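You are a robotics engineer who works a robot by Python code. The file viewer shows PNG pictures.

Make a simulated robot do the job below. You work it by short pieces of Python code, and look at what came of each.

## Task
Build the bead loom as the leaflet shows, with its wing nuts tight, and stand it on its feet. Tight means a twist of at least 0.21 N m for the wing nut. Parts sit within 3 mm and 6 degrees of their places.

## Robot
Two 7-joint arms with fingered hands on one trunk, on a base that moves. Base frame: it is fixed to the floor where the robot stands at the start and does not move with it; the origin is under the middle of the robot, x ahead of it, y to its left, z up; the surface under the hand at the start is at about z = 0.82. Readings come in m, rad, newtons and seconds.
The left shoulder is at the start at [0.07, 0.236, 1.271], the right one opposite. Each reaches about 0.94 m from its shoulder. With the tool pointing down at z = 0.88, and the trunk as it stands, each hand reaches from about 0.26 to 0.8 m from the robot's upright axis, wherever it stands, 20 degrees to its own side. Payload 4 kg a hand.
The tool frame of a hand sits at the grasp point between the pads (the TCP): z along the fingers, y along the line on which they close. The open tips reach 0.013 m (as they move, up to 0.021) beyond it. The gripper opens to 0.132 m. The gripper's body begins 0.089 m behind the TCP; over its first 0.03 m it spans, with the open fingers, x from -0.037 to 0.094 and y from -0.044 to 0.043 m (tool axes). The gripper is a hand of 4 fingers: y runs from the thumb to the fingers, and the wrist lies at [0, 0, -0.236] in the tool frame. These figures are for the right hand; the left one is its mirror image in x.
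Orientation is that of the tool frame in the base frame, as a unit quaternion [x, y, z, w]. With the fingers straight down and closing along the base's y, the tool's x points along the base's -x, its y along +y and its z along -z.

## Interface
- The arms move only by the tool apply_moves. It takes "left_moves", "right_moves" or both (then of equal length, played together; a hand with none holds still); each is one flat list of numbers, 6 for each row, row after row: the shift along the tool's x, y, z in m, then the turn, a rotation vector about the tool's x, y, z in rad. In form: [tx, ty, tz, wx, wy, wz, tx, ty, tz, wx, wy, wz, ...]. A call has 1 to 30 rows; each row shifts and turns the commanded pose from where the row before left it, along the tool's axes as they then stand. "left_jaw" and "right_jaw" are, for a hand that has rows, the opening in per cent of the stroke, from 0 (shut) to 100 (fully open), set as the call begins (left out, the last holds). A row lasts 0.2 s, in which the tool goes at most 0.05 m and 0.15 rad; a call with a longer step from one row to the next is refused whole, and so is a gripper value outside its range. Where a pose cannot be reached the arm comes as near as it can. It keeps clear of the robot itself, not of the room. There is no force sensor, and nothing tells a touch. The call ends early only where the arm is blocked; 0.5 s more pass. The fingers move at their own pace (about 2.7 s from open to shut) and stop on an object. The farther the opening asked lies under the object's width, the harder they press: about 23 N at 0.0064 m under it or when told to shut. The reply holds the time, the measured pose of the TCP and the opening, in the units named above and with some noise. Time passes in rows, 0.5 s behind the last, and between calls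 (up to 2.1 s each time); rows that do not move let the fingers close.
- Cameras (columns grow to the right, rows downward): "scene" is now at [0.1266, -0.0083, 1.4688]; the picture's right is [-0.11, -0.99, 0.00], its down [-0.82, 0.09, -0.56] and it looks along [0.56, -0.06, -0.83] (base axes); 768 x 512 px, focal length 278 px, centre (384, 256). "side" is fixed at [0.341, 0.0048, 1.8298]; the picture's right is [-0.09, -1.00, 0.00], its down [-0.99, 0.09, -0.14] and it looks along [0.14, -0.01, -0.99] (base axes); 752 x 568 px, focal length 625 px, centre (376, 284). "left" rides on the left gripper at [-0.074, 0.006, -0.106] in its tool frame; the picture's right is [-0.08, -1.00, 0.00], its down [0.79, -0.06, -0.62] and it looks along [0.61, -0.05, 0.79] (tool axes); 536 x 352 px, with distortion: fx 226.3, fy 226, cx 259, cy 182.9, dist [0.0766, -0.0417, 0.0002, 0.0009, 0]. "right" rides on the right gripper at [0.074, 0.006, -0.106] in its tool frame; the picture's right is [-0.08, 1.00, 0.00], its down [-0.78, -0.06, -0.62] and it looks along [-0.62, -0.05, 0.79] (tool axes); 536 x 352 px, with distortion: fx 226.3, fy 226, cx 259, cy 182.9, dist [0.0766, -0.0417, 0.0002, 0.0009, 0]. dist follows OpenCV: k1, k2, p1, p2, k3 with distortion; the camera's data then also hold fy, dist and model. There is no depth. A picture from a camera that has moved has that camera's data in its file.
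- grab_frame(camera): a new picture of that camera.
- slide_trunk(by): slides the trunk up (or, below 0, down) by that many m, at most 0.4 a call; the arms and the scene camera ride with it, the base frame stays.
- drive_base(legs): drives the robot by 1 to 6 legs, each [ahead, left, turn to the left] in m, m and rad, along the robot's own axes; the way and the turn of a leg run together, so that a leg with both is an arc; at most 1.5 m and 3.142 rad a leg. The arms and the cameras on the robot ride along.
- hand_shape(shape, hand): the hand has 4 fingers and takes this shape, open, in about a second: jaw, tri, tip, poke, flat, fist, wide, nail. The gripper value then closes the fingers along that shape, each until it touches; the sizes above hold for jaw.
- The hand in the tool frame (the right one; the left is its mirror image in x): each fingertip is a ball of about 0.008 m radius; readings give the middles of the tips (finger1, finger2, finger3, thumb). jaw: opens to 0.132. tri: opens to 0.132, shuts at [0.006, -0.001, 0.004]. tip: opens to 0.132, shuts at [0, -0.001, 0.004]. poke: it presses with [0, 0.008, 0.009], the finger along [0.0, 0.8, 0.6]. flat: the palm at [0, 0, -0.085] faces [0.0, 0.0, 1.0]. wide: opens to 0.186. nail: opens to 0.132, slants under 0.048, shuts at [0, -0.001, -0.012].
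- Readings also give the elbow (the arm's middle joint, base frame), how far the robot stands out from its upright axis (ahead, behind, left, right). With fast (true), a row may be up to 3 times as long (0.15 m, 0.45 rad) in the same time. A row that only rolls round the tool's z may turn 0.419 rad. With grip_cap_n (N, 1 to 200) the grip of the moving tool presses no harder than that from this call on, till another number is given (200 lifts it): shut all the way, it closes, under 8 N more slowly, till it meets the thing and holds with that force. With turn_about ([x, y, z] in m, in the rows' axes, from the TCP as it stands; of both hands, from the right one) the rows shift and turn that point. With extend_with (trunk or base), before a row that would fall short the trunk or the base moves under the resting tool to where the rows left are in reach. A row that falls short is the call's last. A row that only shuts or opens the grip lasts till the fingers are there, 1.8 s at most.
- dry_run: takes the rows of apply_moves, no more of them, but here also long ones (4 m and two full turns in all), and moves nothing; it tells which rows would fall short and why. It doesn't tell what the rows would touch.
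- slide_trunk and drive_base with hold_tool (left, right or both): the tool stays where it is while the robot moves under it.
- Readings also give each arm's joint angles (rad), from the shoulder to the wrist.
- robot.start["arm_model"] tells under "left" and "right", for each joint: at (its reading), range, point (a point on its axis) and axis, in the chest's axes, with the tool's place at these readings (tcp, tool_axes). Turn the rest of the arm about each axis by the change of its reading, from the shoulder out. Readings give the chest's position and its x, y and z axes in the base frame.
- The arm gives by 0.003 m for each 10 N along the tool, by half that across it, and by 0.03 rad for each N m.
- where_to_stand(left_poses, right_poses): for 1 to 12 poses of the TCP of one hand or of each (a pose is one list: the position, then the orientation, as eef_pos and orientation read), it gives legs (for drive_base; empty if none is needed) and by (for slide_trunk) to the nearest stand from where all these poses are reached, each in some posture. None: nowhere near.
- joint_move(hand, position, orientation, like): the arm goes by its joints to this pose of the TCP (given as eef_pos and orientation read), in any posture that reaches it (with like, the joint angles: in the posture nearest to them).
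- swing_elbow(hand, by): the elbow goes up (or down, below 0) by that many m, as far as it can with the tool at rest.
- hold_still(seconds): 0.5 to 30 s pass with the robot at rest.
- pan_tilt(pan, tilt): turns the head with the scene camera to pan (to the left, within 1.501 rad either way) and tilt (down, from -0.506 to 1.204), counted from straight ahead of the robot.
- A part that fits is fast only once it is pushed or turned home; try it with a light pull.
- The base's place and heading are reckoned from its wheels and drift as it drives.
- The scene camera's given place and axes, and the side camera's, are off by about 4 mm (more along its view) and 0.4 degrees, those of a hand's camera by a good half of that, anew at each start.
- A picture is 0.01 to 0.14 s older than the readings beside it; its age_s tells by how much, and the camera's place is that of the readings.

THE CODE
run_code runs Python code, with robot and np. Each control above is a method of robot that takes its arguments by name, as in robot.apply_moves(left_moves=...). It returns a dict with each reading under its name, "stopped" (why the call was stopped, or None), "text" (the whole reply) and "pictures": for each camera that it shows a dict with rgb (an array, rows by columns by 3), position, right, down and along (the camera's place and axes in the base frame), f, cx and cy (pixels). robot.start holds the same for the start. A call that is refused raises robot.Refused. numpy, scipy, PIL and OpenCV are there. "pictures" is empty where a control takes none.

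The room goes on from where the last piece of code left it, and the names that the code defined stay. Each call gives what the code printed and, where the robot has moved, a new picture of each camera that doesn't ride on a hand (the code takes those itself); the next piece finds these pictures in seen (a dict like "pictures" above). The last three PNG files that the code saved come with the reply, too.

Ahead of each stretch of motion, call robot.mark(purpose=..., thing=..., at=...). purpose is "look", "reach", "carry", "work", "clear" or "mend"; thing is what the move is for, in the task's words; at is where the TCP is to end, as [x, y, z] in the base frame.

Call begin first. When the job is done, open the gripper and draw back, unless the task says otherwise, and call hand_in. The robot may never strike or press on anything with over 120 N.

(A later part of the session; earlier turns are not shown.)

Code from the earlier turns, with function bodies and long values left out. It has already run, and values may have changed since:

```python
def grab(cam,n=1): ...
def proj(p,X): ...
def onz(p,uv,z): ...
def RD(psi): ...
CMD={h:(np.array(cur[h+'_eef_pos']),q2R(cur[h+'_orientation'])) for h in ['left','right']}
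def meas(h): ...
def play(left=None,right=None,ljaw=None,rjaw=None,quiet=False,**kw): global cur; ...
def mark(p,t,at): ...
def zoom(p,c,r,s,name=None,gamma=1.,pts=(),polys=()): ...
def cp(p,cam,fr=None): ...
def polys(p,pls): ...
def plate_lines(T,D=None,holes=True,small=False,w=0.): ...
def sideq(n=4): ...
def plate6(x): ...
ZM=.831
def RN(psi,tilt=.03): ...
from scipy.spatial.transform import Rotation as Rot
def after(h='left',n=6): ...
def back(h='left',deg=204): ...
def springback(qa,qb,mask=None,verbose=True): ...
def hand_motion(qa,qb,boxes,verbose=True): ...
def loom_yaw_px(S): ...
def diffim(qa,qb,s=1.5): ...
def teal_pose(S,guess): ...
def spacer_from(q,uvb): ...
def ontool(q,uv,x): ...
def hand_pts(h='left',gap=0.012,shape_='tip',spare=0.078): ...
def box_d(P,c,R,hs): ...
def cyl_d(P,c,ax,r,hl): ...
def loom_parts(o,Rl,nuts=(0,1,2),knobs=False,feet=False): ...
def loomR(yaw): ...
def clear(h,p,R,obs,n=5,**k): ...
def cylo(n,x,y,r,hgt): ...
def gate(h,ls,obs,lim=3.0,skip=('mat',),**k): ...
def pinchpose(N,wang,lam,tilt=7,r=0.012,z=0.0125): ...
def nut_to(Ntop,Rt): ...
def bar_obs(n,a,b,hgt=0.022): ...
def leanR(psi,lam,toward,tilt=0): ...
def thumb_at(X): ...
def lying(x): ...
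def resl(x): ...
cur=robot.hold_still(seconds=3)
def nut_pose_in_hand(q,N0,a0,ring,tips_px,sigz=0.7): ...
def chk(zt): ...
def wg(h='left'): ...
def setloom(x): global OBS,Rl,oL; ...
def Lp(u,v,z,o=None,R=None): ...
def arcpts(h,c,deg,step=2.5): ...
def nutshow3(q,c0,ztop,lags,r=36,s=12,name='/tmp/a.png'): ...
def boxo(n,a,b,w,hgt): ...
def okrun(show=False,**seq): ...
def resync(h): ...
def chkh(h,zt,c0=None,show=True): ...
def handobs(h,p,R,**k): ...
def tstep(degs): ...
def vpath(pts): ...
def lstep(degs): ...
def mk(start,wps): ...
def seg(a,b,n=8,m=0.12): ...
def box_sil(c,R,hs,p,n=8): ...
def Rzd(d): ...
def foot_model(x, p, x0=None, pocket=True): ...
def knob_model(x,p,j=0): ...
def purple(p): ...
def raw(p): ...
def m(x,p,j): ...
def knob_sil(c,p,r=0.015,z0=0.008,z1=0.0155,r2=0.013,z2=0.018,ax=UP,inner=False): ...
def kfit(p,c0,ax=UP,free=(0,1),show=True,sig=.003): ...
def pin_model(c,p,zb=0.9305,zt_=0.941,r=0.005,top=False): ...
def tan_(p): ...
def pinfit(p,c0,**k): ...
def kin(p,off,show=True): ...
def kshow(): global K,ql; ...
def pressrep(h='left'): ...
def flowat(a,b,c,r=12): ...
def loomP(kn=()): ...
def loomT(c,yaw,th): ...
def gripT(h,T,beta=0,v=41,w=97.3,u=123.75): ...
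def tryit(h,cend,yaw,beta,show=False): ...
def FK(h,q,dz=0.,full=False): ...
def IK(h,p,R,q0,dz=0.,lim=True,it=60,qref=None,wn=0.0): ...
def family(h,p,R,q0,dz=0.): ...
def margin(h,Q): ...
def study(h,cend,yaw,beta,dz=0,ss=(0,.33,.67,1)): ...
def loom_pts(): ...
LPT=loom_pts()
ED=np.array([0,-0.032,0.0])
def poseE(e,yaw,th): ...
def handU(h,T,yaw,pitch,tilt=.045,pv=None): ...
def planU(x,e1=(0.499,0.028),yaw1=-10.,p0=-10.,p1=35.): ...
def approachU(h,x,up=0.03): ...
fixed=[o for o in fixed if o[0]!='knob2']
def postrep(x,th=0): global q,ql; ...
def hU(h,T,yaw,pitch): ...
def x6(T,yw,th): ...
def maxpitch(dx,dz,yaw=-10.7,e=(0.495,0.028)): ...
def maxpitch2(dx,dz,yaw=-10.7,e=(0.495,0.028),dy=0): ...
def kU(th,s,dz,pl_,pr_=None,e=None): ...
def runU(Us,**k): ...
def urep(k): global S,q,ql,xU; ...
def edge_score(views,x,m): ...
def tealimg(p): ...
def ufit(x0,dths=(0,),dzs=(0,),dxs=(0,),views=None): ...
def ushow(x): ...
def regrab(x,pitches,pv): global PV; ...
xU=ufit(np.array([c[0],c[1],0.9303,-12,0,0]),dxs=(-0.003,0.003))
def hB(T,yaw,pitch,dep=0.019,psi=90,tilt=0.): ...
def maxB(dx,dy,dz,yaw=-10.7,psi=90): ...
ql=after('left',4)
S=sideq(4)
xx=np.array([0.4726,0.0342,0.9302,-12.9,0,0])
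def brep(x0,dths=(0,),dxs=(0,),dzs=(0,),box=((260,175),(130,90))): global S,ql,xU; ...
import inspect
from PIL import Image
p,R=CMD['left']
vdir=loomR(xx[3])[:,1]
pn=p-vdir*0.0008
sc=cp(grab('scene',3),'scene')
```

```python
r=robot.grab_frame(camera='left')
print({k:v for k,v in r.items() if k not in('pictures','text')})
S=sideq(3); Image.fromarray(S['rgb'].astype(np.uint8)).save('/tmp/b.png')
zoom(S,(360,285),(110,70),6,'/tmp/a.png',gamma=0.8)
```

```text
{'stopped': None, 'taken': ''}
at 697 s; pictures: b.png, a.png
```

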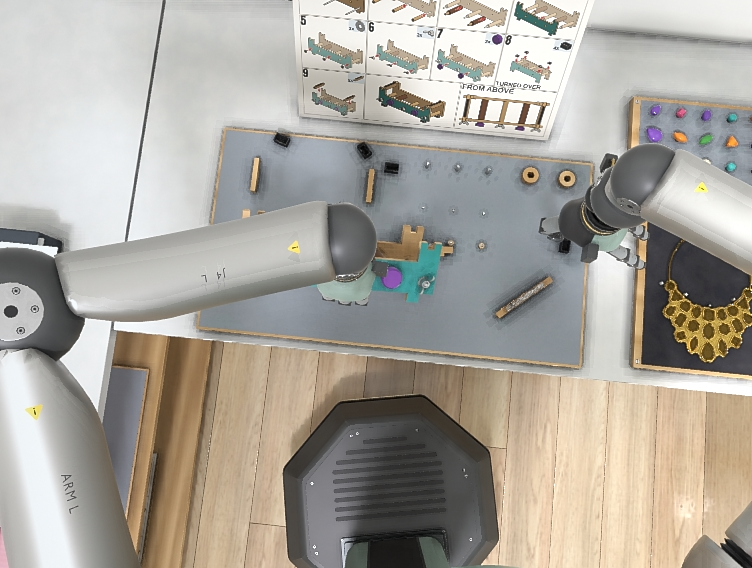

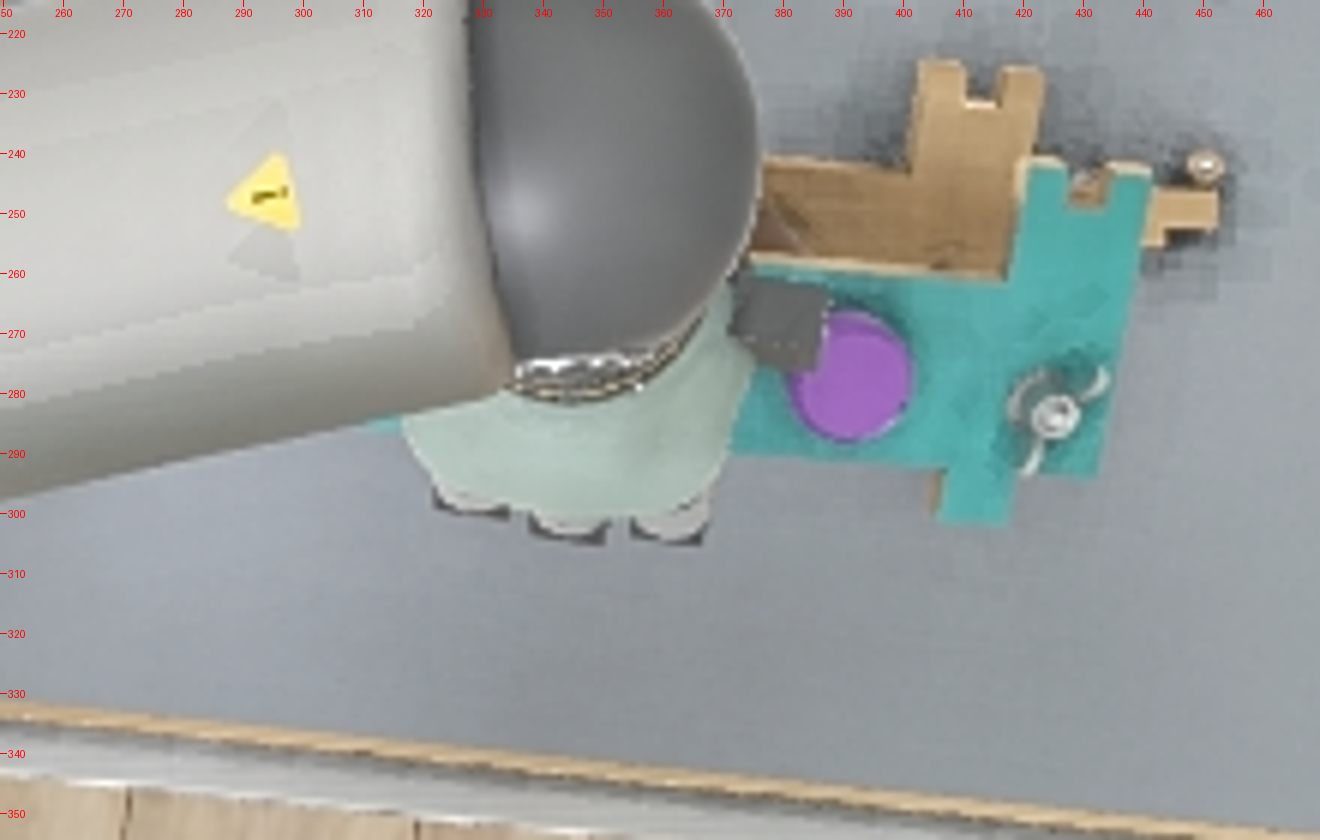

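```python
cur=robot.hold_still(seconds=0.5)
print(cur['left_opening'],cur['left_fingertips'],cur['left_eef_pos'])
ql=after('left',3); S=sideq(3); sc=cp(grab('scene',3),'scene')
# rough pose from points: teal right post notch bottom, right tab corner etc.
from scipy.optimize import least_squares
obs=[(S,(140,60,0),(441,243)),(S,(107.5,60,0),(421,241.5)),(S,(101,-32,0),(406.5,301)),(S,(119,-32,0),(417,302)),(S,(140,-18,0),(432.5,293.5)),(S,(140,60,-90),(423.5,226.5)),(S,(107.5,60,-90),(403.5,225)),
 (sc,(-140,60,0),(282,220.5)),(sc,(-140,-18,0),(275.5,256)),(sc,(-119,-32,0),(285,264.5)),(sc,(119,-32,0),(392.5,279.5)),(sc,(140,60,0),(405.5,242)),(sc,(140,-18,0),(401,274)),(ql,(0,0,1),(259,224))]
def res_(x):
    o,R_=plate6(x); return np.concatenate([np.ravel(proj(p_,o+R_@(np.array(a)*1e-3)))[:2]-np.array(uv) for p_,a,uv in obs])
s=least_squares(res_,np.array([0.478,0.04,0.96,-12,0.2,0.15]),x_scale=[.001,.001,.001,1,.01,.01]); print(s.x.round(4),np.degrees(s.x[4:]),s.fun.round(1))
brep(s.x)
zoom(ql,(268,176),(268,176),3,'/tmp/b.png',gamma=0.8,polys=polys(ql,plate_lines(plate6(xU),small=True)))
sc=cp(grab('scene',3),'scene')
zoom(sc,(350,255),(80,50),8,'/tmp/c.png',gamma=0.8,polys=polys(sc,plate_lines(plate6(xU),small=True)+plate_lines(plate6(xU),w=-0.09)))
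o,R_=plate6(xU); Pw=o+(LPT-[0,0,0.0995])@R_.T; print(LPT.shape,'lowest',Pw[np.argmin(Pw[:,2])])
```

```text
0.0004 [[-0.0227, -0.005, 0.0005], [0.0, 0.0062, 0.0075], [0.0234, -0.0045, 0.0029], [-0.0006, 0.0023, -0.0053]] [0.4773, 0.0329, 0.92]
  psi cmd 77.1 rot err [-2.8  6.  -1.7] pos err [-0.9  0.9 -1.2] tips [ 0.   6.2  7.5 -0.6  2.3 -5.3]
[  0.4783   0.0416   0.9649 -10.3518   0.443    0.2977] [25.382  17.0564] [ 1.7 -0.8  0.6 -1.3  0.1 -0.7  1.1 -1.   0.6 -0.5 -0.2  0.6  0.3  0.2  0.5 -2.5  0.1 -2.3 -0.1 -2.7  0.1 -1.4  0.3 -1.1  0.9 -0.6 -2.5 -1.9]
  psi cmd 77.1 rot err [-2.8  6.  -1.7] pos err [-0.9  0.9 -1.2] tips [ 0.   6.2  7.5 -0.6  2.3 -5.3]
code21:6: RuntimeWarning: invalid value encountered in cast
  u=np.clip(np.round(e[:,0]).astype(int),0,dark.shape[1]-1);v=np.clip(np.round(e[:,1]).astype(int),0,dark.shape[0]-1); return 1.-dark[v,u]
[276]
x [  0.4766   0.042    0.9635 -10.4351   0.4623   0.3032] tilt [26.5 17.4] edge [0.4969 0.0696 0.8648] open 0.0004
tips (u,v,depth) [[0.3, -13.7, -45.8], [22.5, -26.2, -39.5], [44.7, -13.9, -33.2], [18.7, -16.8, -30.8]]
(1314, 3) lowest [ 0.4844 -0.0435  0.8306]
at 702 s; pictures: scene, side, a.png, b.png, c.png
```

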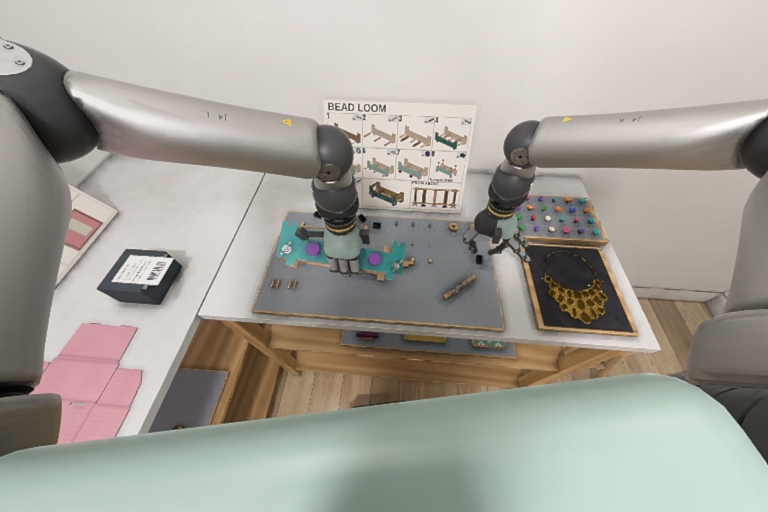

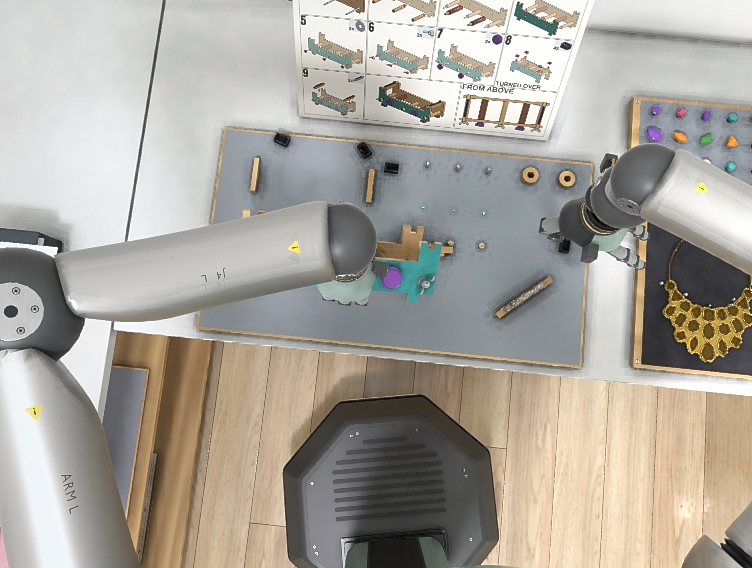

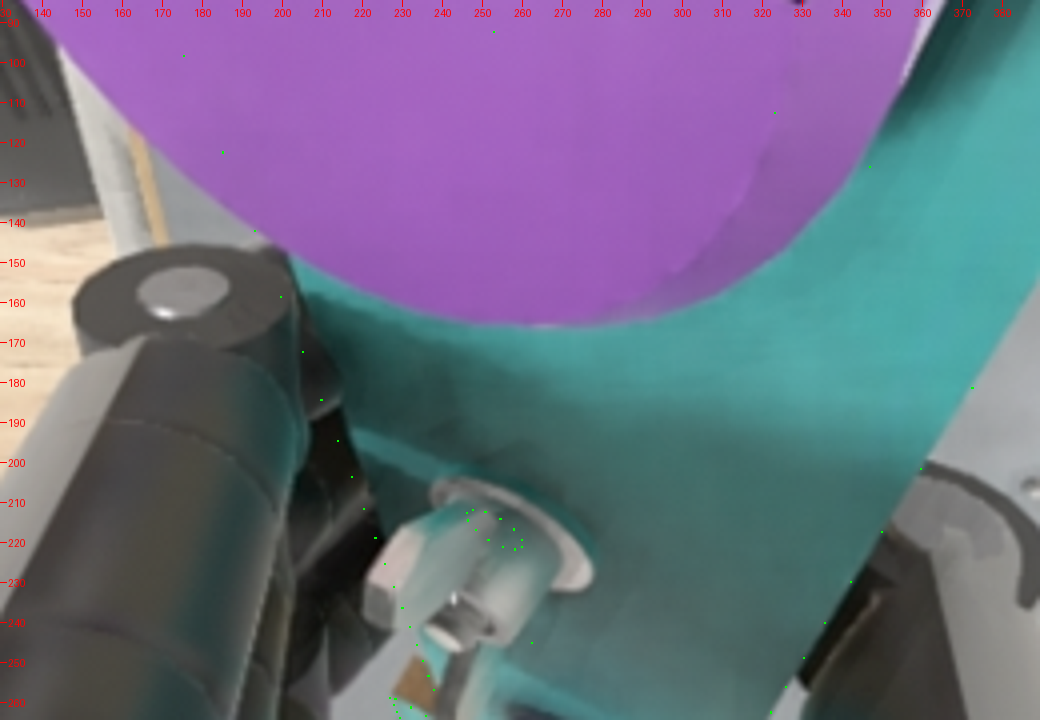

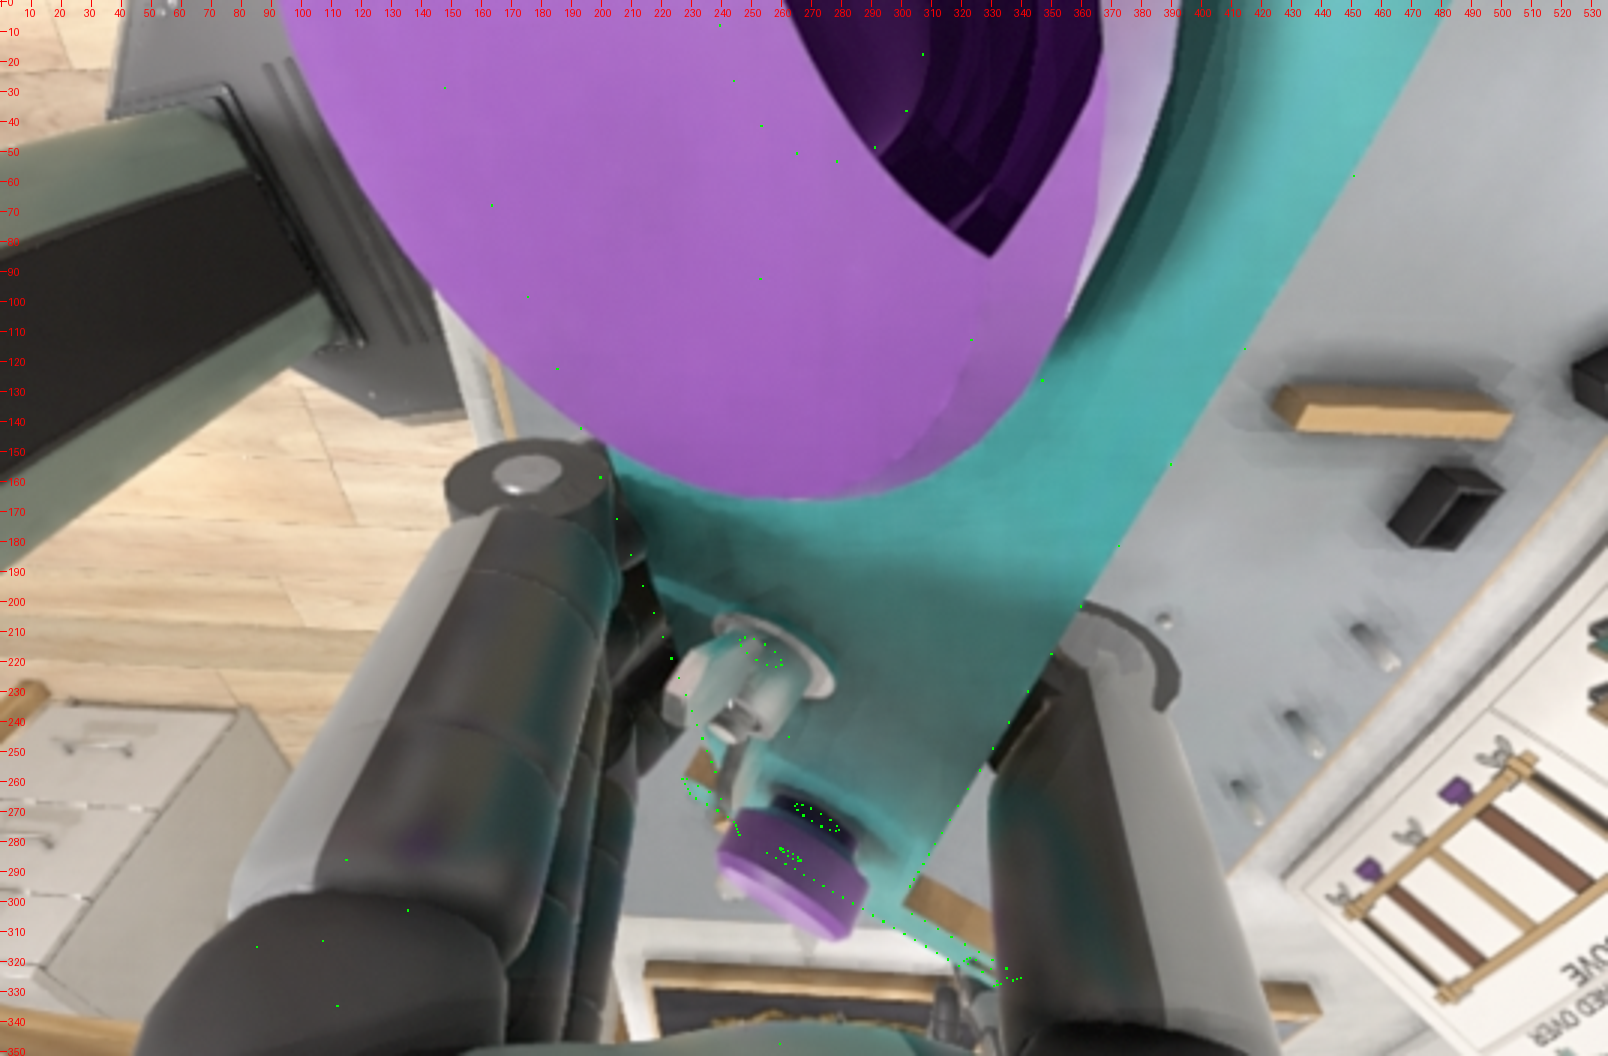

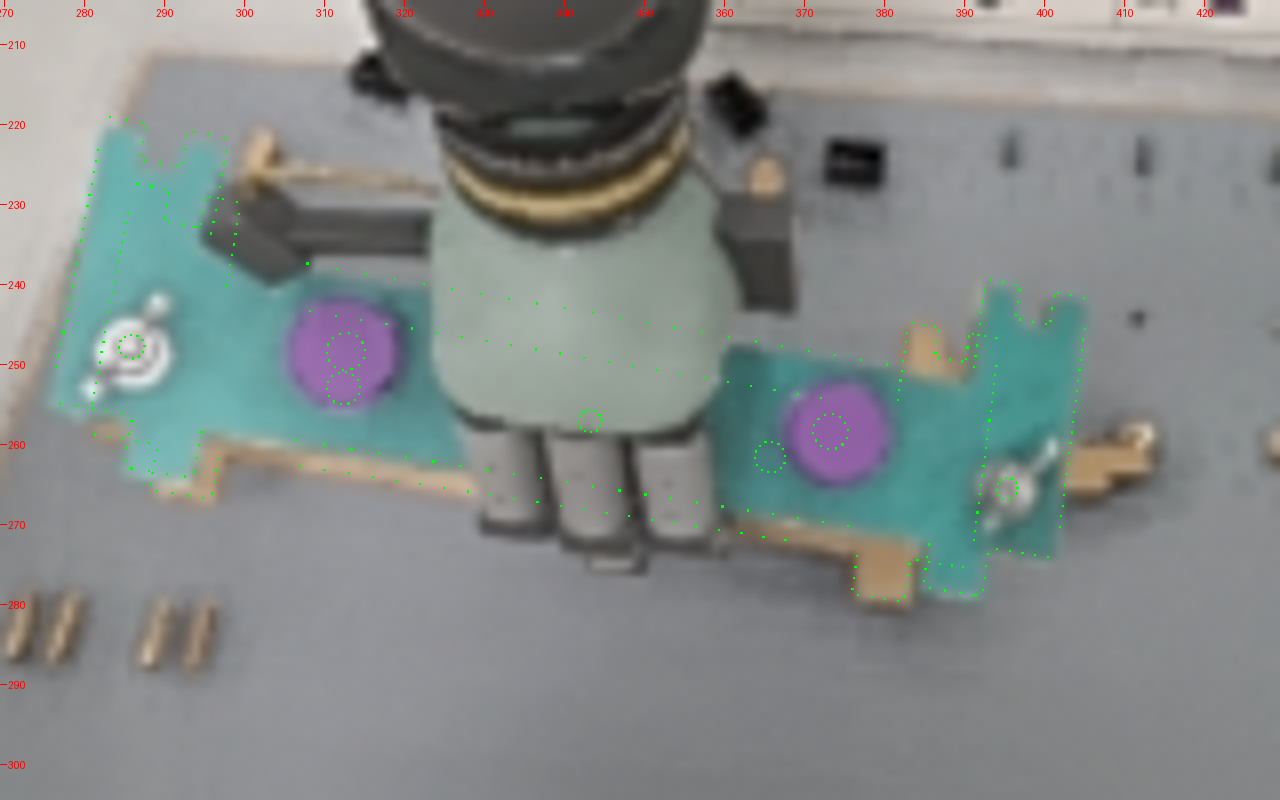

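```python
import time
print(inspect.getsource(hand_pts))
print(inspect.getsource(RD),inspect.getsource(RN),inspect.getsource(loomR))
print(ED, [n for n,_ in fixed])
XC=xU.copy(); TC=plate6(XC); HC=ql['tool']
Rrel=HC[1].T@TC[1]; prel=HC[1].T@(TC[0]-HC[0]); print(prel*1e3,Rrel)
```

```text
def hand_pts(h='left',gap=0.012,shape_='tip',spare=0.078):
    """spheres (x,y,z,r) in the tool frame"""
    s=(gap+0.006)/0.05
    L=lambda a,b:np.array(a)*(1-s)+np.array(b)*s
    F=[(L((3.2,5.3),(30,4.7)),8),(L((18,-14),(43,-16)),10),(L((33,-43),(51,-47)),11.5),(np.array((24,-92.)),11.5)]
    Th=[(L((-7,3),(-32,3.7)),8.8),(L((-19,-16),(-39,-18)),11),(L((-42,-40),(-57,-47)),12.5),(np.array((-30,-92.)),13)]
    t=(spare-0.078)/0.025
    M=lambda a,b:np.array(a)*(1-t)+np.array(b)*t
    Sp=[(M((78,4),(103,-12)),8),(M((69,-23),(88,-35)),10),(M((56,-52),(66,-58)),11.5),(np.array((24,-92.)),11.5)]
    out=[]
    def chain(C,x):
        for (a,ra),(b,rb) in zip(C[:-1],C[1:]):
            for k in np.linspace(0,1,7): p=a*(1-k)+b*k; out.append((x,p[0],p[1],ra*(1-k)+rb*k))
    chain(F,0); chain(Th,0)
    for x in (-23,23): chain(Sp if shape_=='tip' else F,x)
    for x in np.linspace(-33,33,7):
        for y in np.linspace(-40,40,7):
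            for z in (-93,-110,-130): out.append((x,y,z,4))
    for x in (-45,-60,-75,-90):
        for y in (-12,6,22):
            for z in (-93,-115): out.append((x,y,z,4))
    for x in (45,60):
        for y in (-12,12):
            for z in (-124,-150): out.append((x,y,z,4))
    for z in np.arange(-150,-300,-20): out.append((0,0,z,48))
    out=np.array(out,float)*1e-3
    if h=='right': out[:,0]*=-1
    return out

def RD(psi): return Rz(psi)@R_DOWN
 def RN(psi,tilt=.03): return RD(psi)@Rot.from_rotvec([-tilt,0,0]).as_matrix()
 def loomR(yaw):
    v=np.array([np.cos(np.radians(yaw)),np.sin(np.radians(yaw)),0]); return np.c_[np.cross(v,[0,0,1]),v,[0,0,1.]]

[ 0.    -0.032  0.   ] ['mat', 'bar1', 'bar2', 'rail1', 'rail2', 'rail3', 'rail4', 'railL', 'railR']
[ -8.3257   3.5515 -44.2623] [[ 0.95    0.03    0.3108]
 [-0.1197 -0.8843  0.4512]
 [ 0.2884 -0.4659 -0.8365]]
at 702 s; pictures: none, as the robot has not moved
```

```python
def hC(e,yaw,th,rel=None):
    pr,Rr=rel or (prel,Rrel)
    o,R=poseE(e,yaw,th); t=o+R@[0,0,0.0995]; Rh=R@Rr.T
    return t-Rh@pr,Rh
def loomfrom(p,R,rel=None):
    pr,Rr=rel or (prel,Rrel); Rl_=R@Rr; return p+R@pr-Rl_@[0,0,0.0995],Rl_
def lowH(p,R,**k):
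    H=hand_pts('left',shape_='jaw',**k); P=p+H[:,:3]@R.T; i=np.argmin(P[:,2]-H[:,3]); return round((P[i,2]-H[i,3]-ZM)*1e3,1),(H[i,:3]*1e3).round().tolist()
eP=np.array([0.522,0.075,ZM]); ywP=-10.7
ls=[hC(eP+[0,0,.025],ywP,45)]+[hC(eP,ywP,t) for t in (55,65,75,82)]
for p,R in ls: print(p.round(3),R[:,2].round(2),lowH(p,R,gap=0.))
print(okrun(True,left=ls))
path=mk(CMD['left'],[(*ls[0],0.02,0.09)])
for p,R in path:
    o,Rl_=loomfrom(p,R); Pw=o+LPT@Rl_.T; print((Pw[:,2].min()-ZM).round(4),[round(f(Pw).min()*1e3) for n,f in fixed[1:]])
```

```text
[0.484 0.061 0.911] [ 0.2  -0.33 -0.92] (np.float64(60.0), [-23.0, 6.0, 5.0])
[0.475 0.062 0.879] [ 0.36 -0.36 -0.86] (np.float64(28.3), [-23.0, 6.0, 5.0])
[0.468 0.064 0.871] [ 0.5  -0.39 -0.78] (np.float64(20.6), [-23.0, 6.0, 5.0])
[0.462 0.065 0.862] [ 0.62 -0.41 -0.67] (np.float64(12.0), [-23.0, 6.0, 5.0])
[0.458 0.066 0.854] [ 0.7  -0.43 -0.58] (np.float64(2.9), [-23.0, 21.0, -14.0])
every row is in reach
left fingertips at the last pose, as now bent (base frame): [[0.472, 0.085, 0.855], [0.46, 0.064, 0.844], [0.451, 0.044, 0.856], [0.453, 0.068, 0.854]]
True
0.0047 [-4, 132, 76, 67, 56, 53, 107, 75]
0.0091 [-2, 139, 68, 58, 49, 46, 101, 76]
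0.0141 [2, 147, 62, 52, 43, 42, 94, 78]
0.0194 [7, 152, 58, 49, 41, 41, 87, 80]
0.0239 [12, 155, 57, 48, 41, 40, 82, 83]
0.0251 [13, 155, 57, 47, 41, 40, 80, 84]
at 705 s; pictures: scene, side
```

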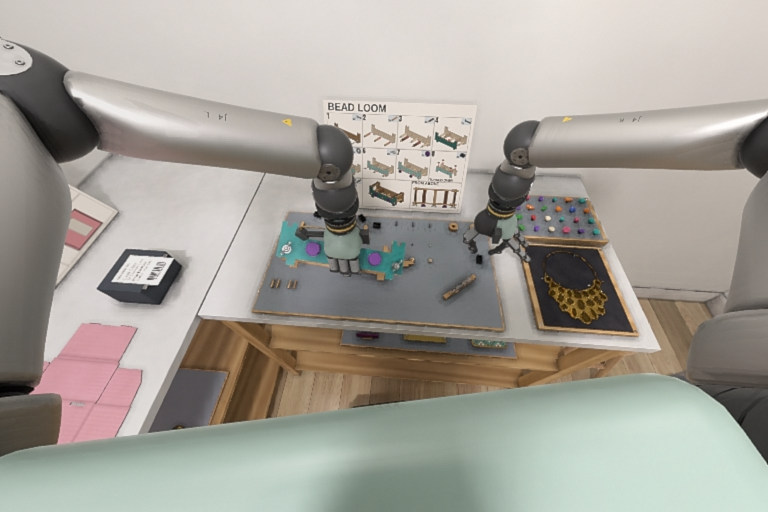

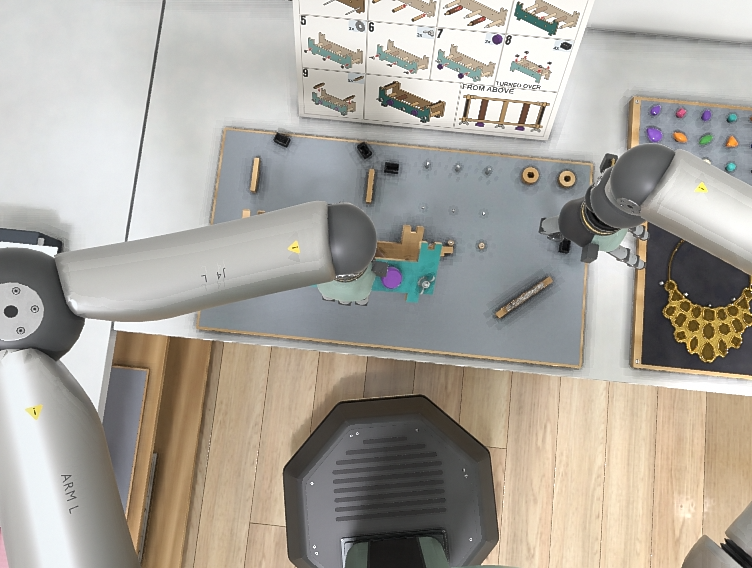

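```python
g=hC(eP+[0,0,.028],ywP,45)
p0,R0=CMD['left']
Rm=R0@Rot.from_rotvec(Rot.from_matrix(R0.T@g[1]).as_rotvec()*0.3).as_matrix()
path=mk(CMD['left'],[(p0+[0,0.002,0.008],Rm,0.01,0.07),(*g,0.012,0.08)])
assert okrun(left=path)
mark('carry','bead loom',g[0])
play(left=path)
def xfromhand(rel=None):
    p,R=meas('left'); o,Rl_=loomfrom(p,R,rel); t=o+Rl_@[0,0,0.0995]
    def f(x): return Rot.from_matrix(plate6(np.r_[t,x])[1].T@Rl_).as_rotvec()
    s=least_squares(f,[ywP,0.8,0]); return np.r_[t,s.x]
x0=xfromhand(); print(x0.round(4))
def crep(x0,**k):
    global sc
    brep(x0,**k)
    zoom(ql,(268,176),(268,176),2,'/tmp/a.png',gamma=0.8,polys=polys(ql,plate_lines(plate6(xU),small=True)))
    sc=cp(grab('scene',3),'scene'); c=np.ravel(proj(sc,xU[:3]))[:2]
    zoom(sc,tuple(c.round().astype(int)),(85,50),7,'/tmp/c.png',gamma=0.8,polys=polys(sc,plate_lines(plate6(xU),small=True)+plate_lines(plate6(xU),w=-0.09)))
    o,R_=plate6(xU); Pw=o+(LPT-[0,0,0.0995])@R_.T; print('lowest',Pw[np.argmin(Pw[:,2])].round(4), 'u axis',R_[:,0].round(3))
    print('tabs',[(o+R_@np.array([u,-32,w])*1e-3).round(4).tolist() for u in(-110,110) for w in (-99.5,0)])
    H=ql['tool']; print('rel',(H[1].T@(o-H[0])*1e3).round(1),np.degrees(Rot.from_matrix(Rrel.T@H[1].T@R_).as_rotvec()).round(1), cur['left_fingertips'])
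crep(x0,dths=(-8,0,8))
```

```text
left t=708.6 pos [0.4832 0.0601 0.9118] err mm [-1.1 -0.6 -2.5] rot mrad [-0.4  5.9 -0.2] open 0.0004 q [1.772, 0.641, -2.056, 2.101, -0.798, -0.188, -0.555]
[  0.4743   0.0833   0.9495 -10.6779   0.7797  -0.0017]
  psi cmd 72.1 rot err [-1.7  3.9 -1.6] pos err [-1.2  0.  -1.8] tips [ 0.   6.2  7.5  0.2  1.1 -5. ]
[215, 208, 200]
x [  0.4757   0.0875   0.9489 -12.6184   0.7274  -0.0655] tilt [41.7 -3.8] edge [0.5154 0.0718 0.8535] open 0.0004
tips (u,v,depth) [[0.9, -13.0, -45.0], [23.2, -23.7, -41.3], [45.8, -11.7, -36.1], [21.1, -13.8, -32.3]]
lowest [0.5441 0.187  0.8465] u axis [-0.24  -0.969  0.06 ]
tabs [[0.5418, 0.1784, 0.8469], [0.4786, 0.1986, 0.921], [0.489, -0.0348, 0.8601], [0.4258, -0.0145, 0.9342]]
rel [-12.4   3.6 -43.9] [-3.2 -4.5 -0. ] [[-0.0224, -0.0031, 0.0014], [0.0, 0.0062, 0.0075], [0.0234, -0.0045, 0.0029], [0.0002, 0.0011, -0.005]]
at 711 s; pictures: scene, side, a.png, c.png
```

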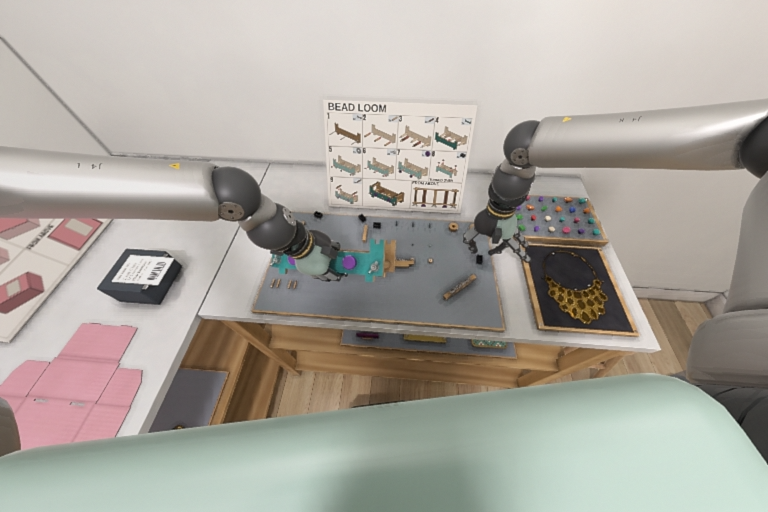

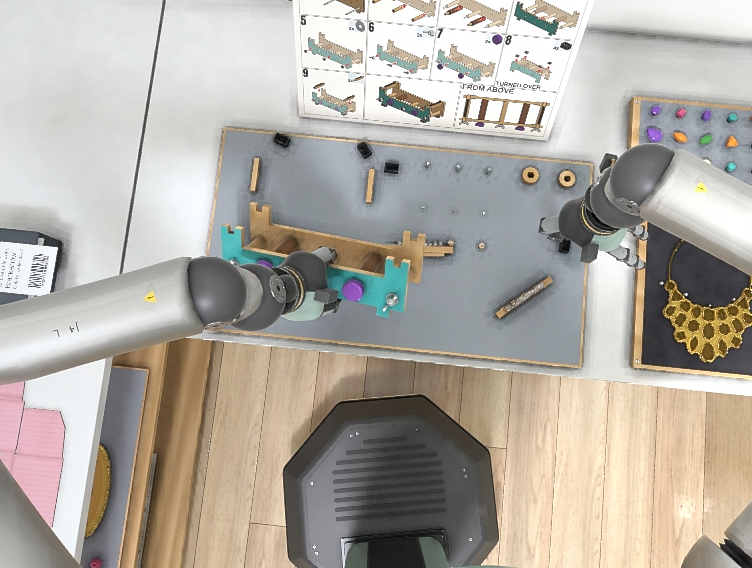

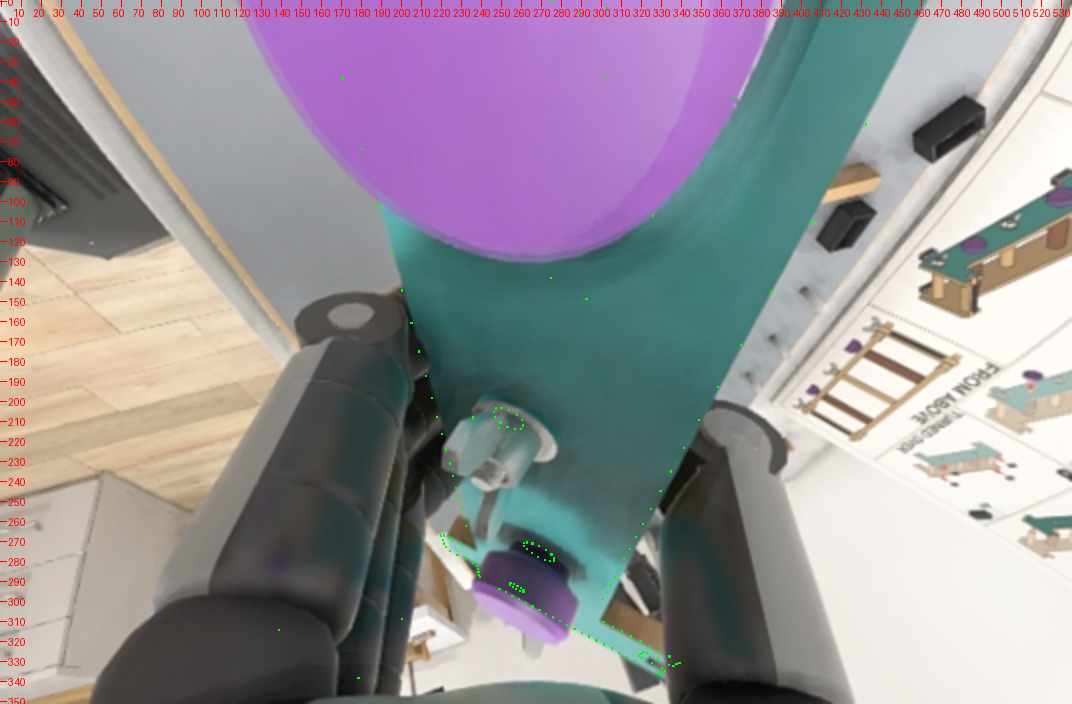

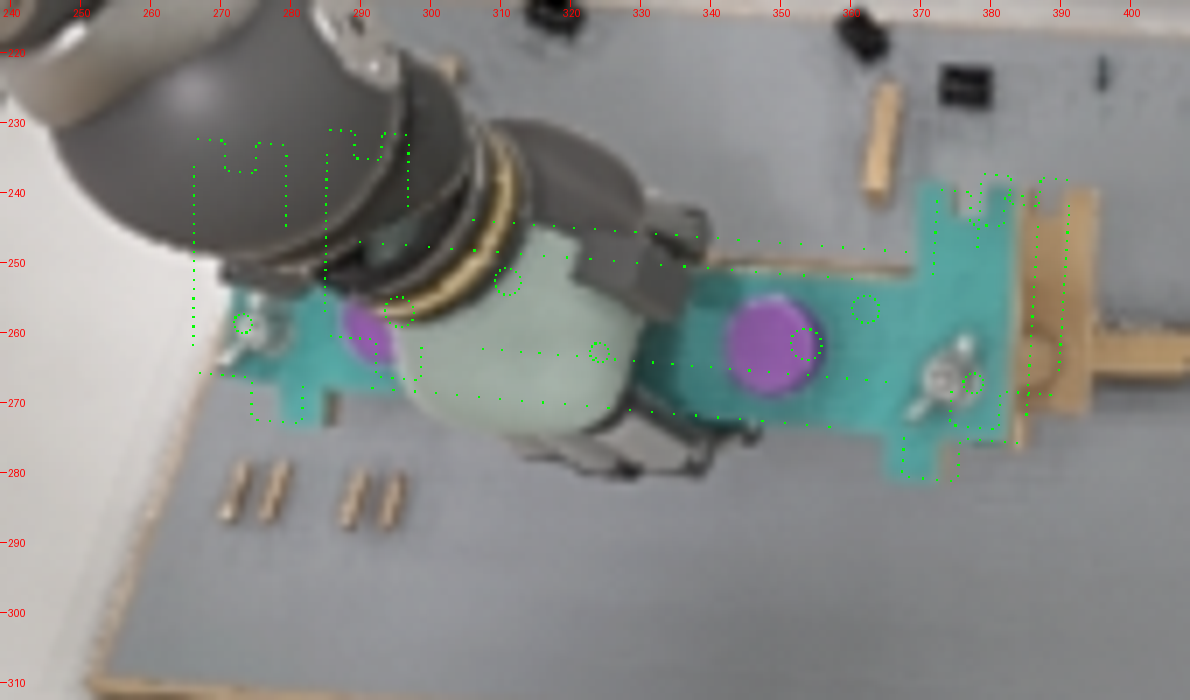

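```python
S=sideq(4)
zoom(S,(340,262),(130,70),6,'/tmp/a.png',gamma=0.8,polys=polys(S,plate_lines(plate6(xU),small=True)+plate_lines(plate6(xU),w=-0.09)))
zoom(S,(425,250),(45,30),14,'/tmp/b.png',gamma=0.8)
```

```text
at 713 s; pictures: a.png, b.png
```

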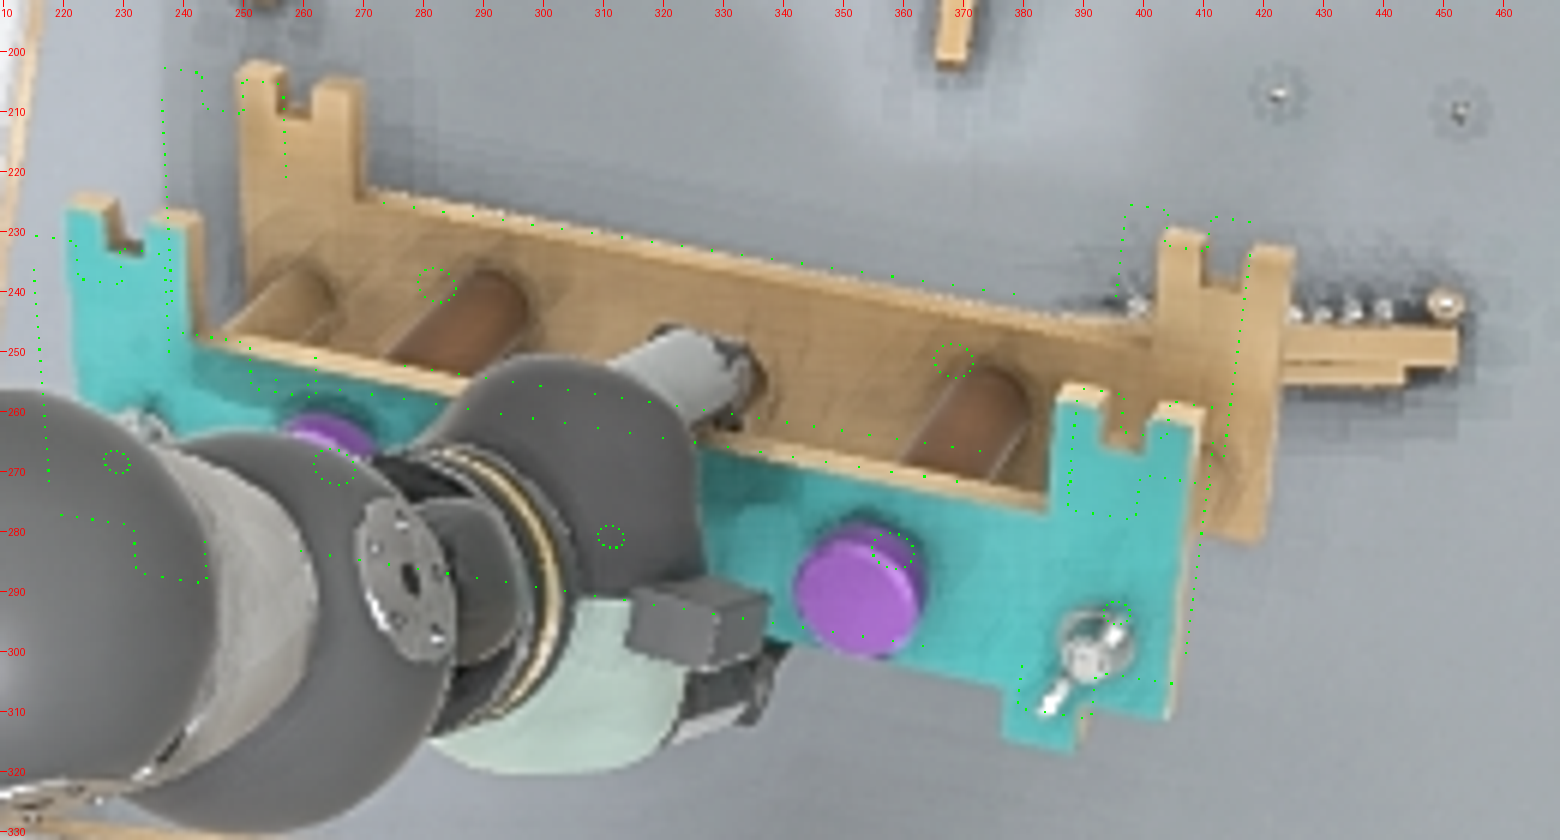

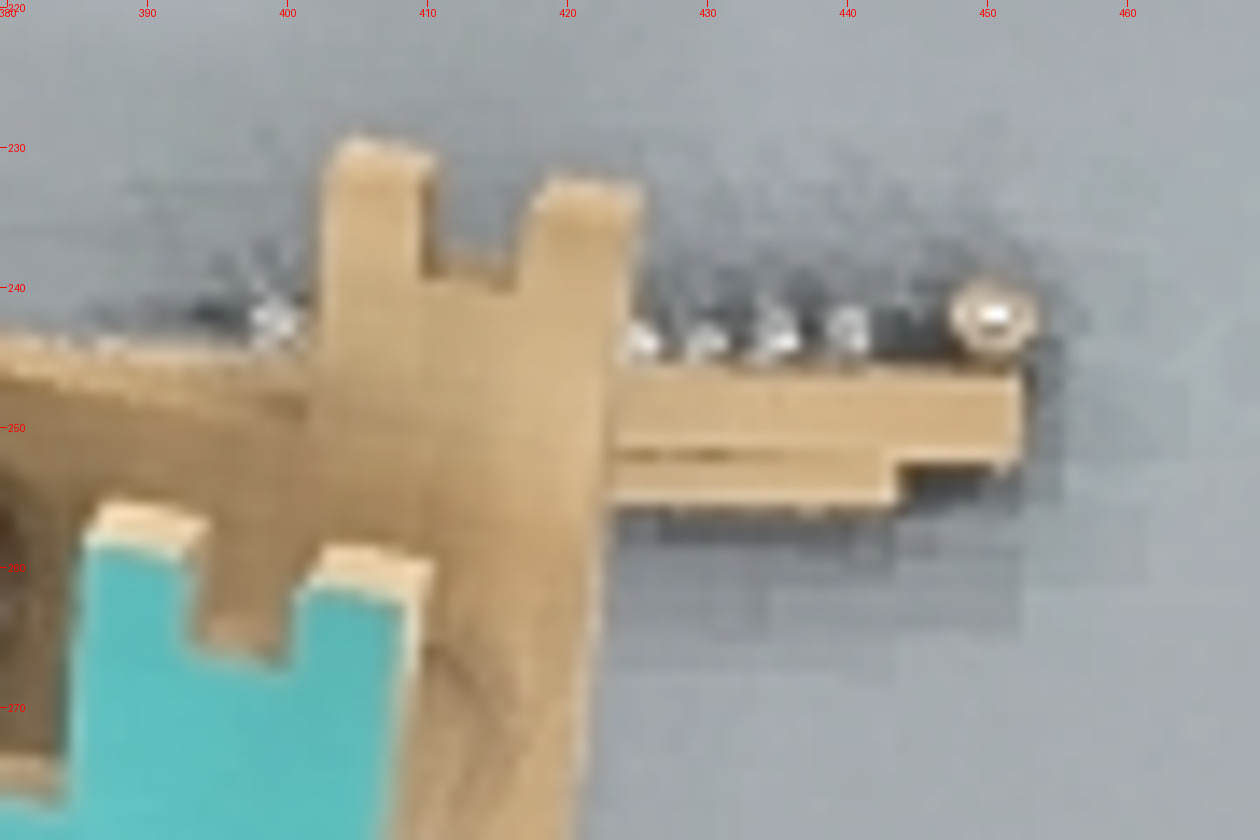

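```python
def ptfit(obs,x0):
    def res_(x):
        o,R_=plate6(x); return np.concatenate([np.ravel(proj(p_,o+R_@(np.array(a)*1e-3)))[:2]-np.array(uv) for p_,a,uv in obs])
    s=least_squares(res_,np.array(x0,float),x_scale=[.001,.001,.001,1,.01,.01]); print(s.x.round(4),np.degrees(s.x[4:]).round(1),s.fun.round(1)); return s.x
obs=[(S,(140,60,0),(408.5,262)),(S,(107.5,60,0),(385.5,258)),(S,(101,-32,0),(376.5,314.5)),(S,(119,-32,0),(388.5,317)),(S,(140,-18,0),(403.5,311)),(S,(140,60,-90),(424,235)),(S,(107.5,60,-90),(403,231.5)),
 (S,(-140,60,0),(220.5,226.5)),(S,(-107.5,60,0),(240,229)),(S,(-140,60,-90),(248.5,204)),(S,(-107.5,60,-90),(268,207.5)),(sc,(119,-32,0),(372,281)),(sc,(107.5,60,0),(370,238.5)),(sc,(-119,-32,0),(278,273)),(ql,(0,0,1),(256,215))]
x0=ptfit(obs,xU)
crep(x0)
```

```text
[  0.476    0.0887   0.9514 -14.1595   0.654   -0.2121] [ 37.5 -12.2] [ 0.3 -0.4 -0.1 -0.9 -0.  -0.4  0.2 -0.3  0.4  0.3  0.1  0.4 -0.5 -0.  -0.7 -1.5  0.4  0.   0.4 -0.6  0.  -0.6  1.1 -0.5 -0.3 -1.3 -0.2 -0.4 -1.4 -0.1]
  psi cmd 72.1 rot err [ 1.3  4.4 -0.8] pos err [-1.3  0.9 -1.6] tips [ 0.   6.2  7.5  0.2  1.1 -5. ]
[275]
x [  0.4754   0.0891   0.9497 -14.4114   0.6591  -0.209 ] tilt [ 37.8 -12. ] edge [0.5042 0.0598 0.8536] open 0.0004
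tips (u,v,depth) [[-5.8, -10.0, -46.2], [16.4, -21.4, -46.7], [40.0, -10.4, -44.3], [16.0, -12.2, -36.9]]
lowest [0.5409 0.1705 0.8308] u axis [-0.308 -0.932  0.193]
tabs [[0.5381, 0.1623, 0.8324], [0.4842, 0.1959, 0.9091], [0.4703, -0.0427, 0.8748], [0.4165, -0.0091, 0.9515]]
rel [-13.    3.8 -44.8] [ -7.2 -13.3   1.7] [[-0.0224, -0.0031, 0.0014], [0.0, 0.0062, 0.0075], [0.0234, -0.0045, 0.0029], [0.0002, 0.0011, -0.005]]
at 718 s; pictures: a.png, c.png
```

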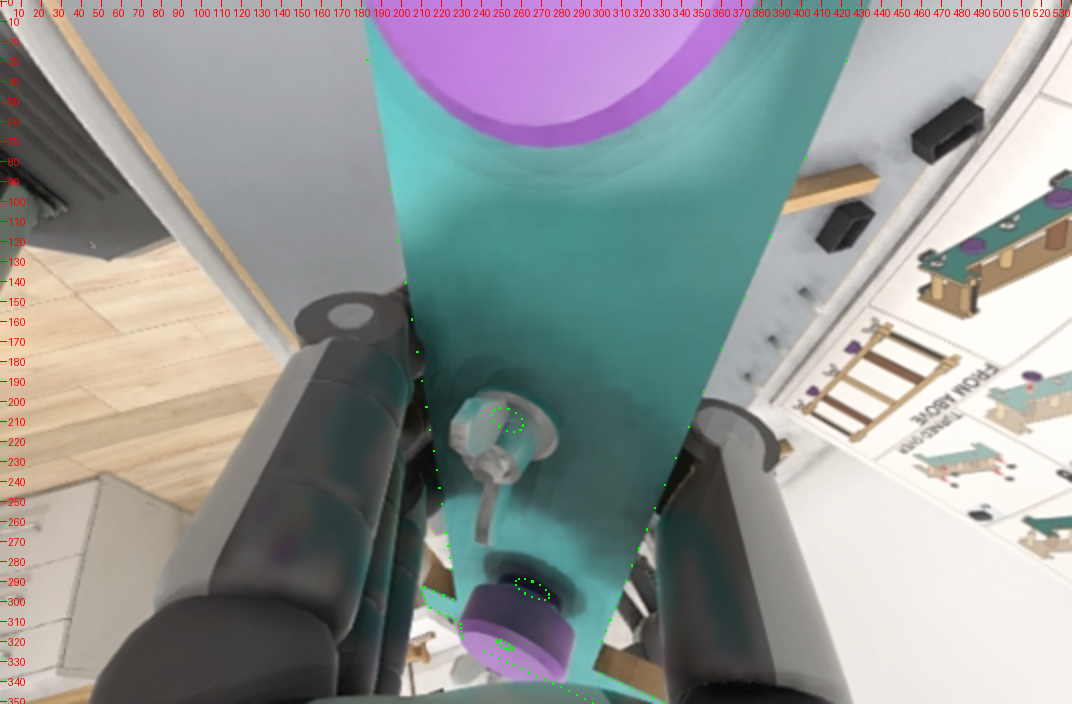

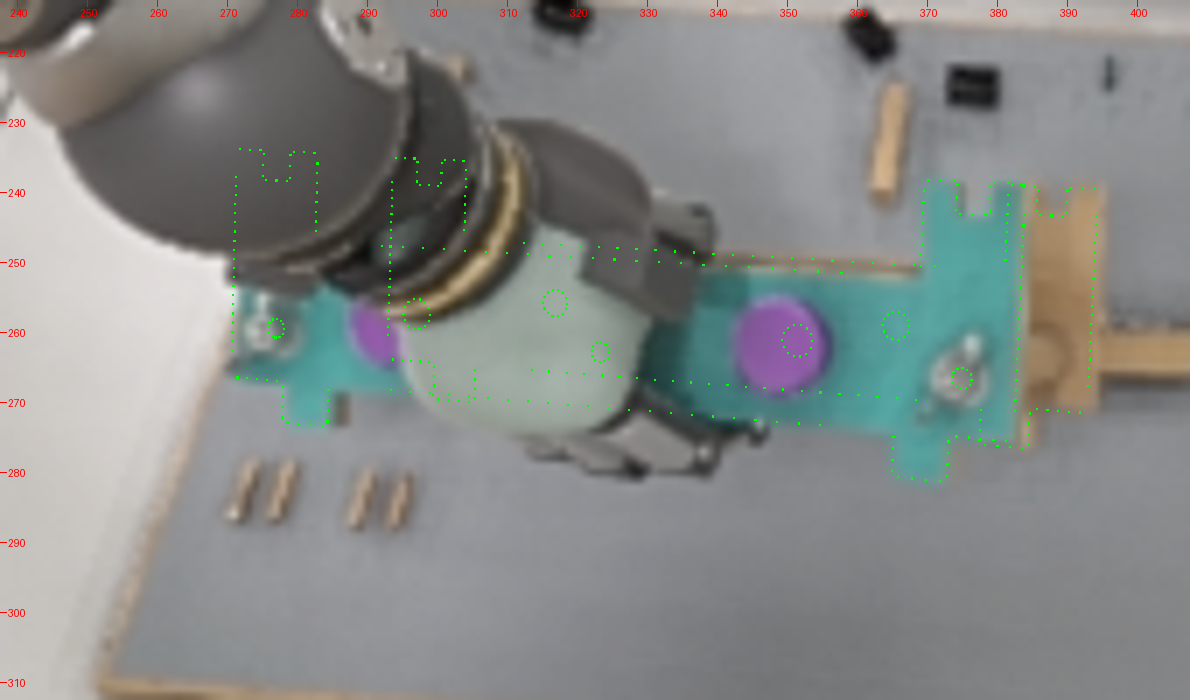

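```python
T2=plate6(xU); H2=ql['tool']; rel2=(H2[1].T@(T2[0]-H2[0]),H2[1].T@T2[1]); print(rel2)
bias=np.array([-0.0012,0.0005,-0.0017])
eP=np.array([0.522,0.069,ZM]); ywP=-11.5
ws_=[hC(np.array([0.520,0.064,ZM+0.002]),-12.5,48,rel2),hC(eP+[0,0,0.001],ywP,62,rel2)]
ws_=[(p-bias,R) for p,R in ws_]
path=mk(CMD['left'],[(*w,0.012,0.07) for w in ws_])
for p,R in path:
    o,Rl_=loomfrom(p+bias,R,rel2); Pw=o+LPT@Rl_.T; print((Pw[:,2].min()-ZM).round(4),[round(f(Pw).min()*1e3) for n,f in fixed[1:]],lowH(p,R,gap=0.),R[:,2].round(2))
print(okrun(True,left=path+[hC(eP,ywP,t,rel2) for t in (70,78)]))
print(onz(S,(443,255),ZM+0.01),onz(S,(452,252),ZM+0.01),onz(S,(424,255),ZM+0.01))
```

```text
(array([-0.013 ,  0.0038, -0.0448]), array([[ 0.9962, -0.0246,  0.0837],
       [-0.0531, -0.9325,  0.3572],
       [ 0.0692, -0.3603, -0.9303]]))
0.0002 [27, 136, 59, 51, 35, 33, 51, 88] (np.float64(57.2), [-23.0, 6.0, 5.0]) [ 0.26 -0.29 -0.92]
0.0007 [17, 137, 58, 51, 35, 33, 55, 83] (np.float64(51.4), [-23.0, 6.0, 5.0]) [ 0.32 -0.25 -0.91]
0.0013 [8, 139, 56, 49, 35, 33, 60, 79] (np.float64(45.7), [-23.0, 6.0, 5.0]) [ 0.37 -0.21 -0.9 ]
0.0018 [1, 141, 55, 48, 34, 33, 65, 76] (np.float64(40.6), [-23.0, 6.0, 5.0]) [ 0.43 -0.18 -0.89]
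0.0015 [0, 143, 53, 47, 33, 33, 69, 78] (np.float64(37.4), [-23.0, 6.0, 5.0]) [ 0.48 -0.17 -0.86]
0.0012 [0, 143, 51, 45, 33, 32, 73, 81] (np.float64(34.9), [-23.0, 6.0, 5.0]) [ 0.53 -0.18 -0.83]
0.0011 [1, 143, 49, 43, 32, 32, 77, 84] (np.float64(32.4), [-23.0, 6.0, 5.0]) [ 0.58 -0.19 -0.79]
0.0011 [1, 144, 48, 42, 31, 31, 81, 87] (np.float64(30.5), [-23.0, 6.0, 5.0]) [ 0.62 -0.2  -0.76]
0.0011 [2, 144, 47, 41, 31, 31, 82, 88] (np.float64(30.0), [-23.0, 6.0, 5.0]) [ 0.63 -0.2  -0.75]
every row is in reach
left fingertips at the last pose, as now bent (base frame): [[0.477, 0.085, 0.863], [0.47, 0.063, 0.85], [0.465, 0.041, 0.863], [0.461, 0.065, 0.86]]
True
[ 0.5164 -0.1175  0.841 ] [ 0.5201 -0.1325  0.841 ] [ 0.519  -0.0869  0.841 ]
at 720 s; pictures: scene, side
```

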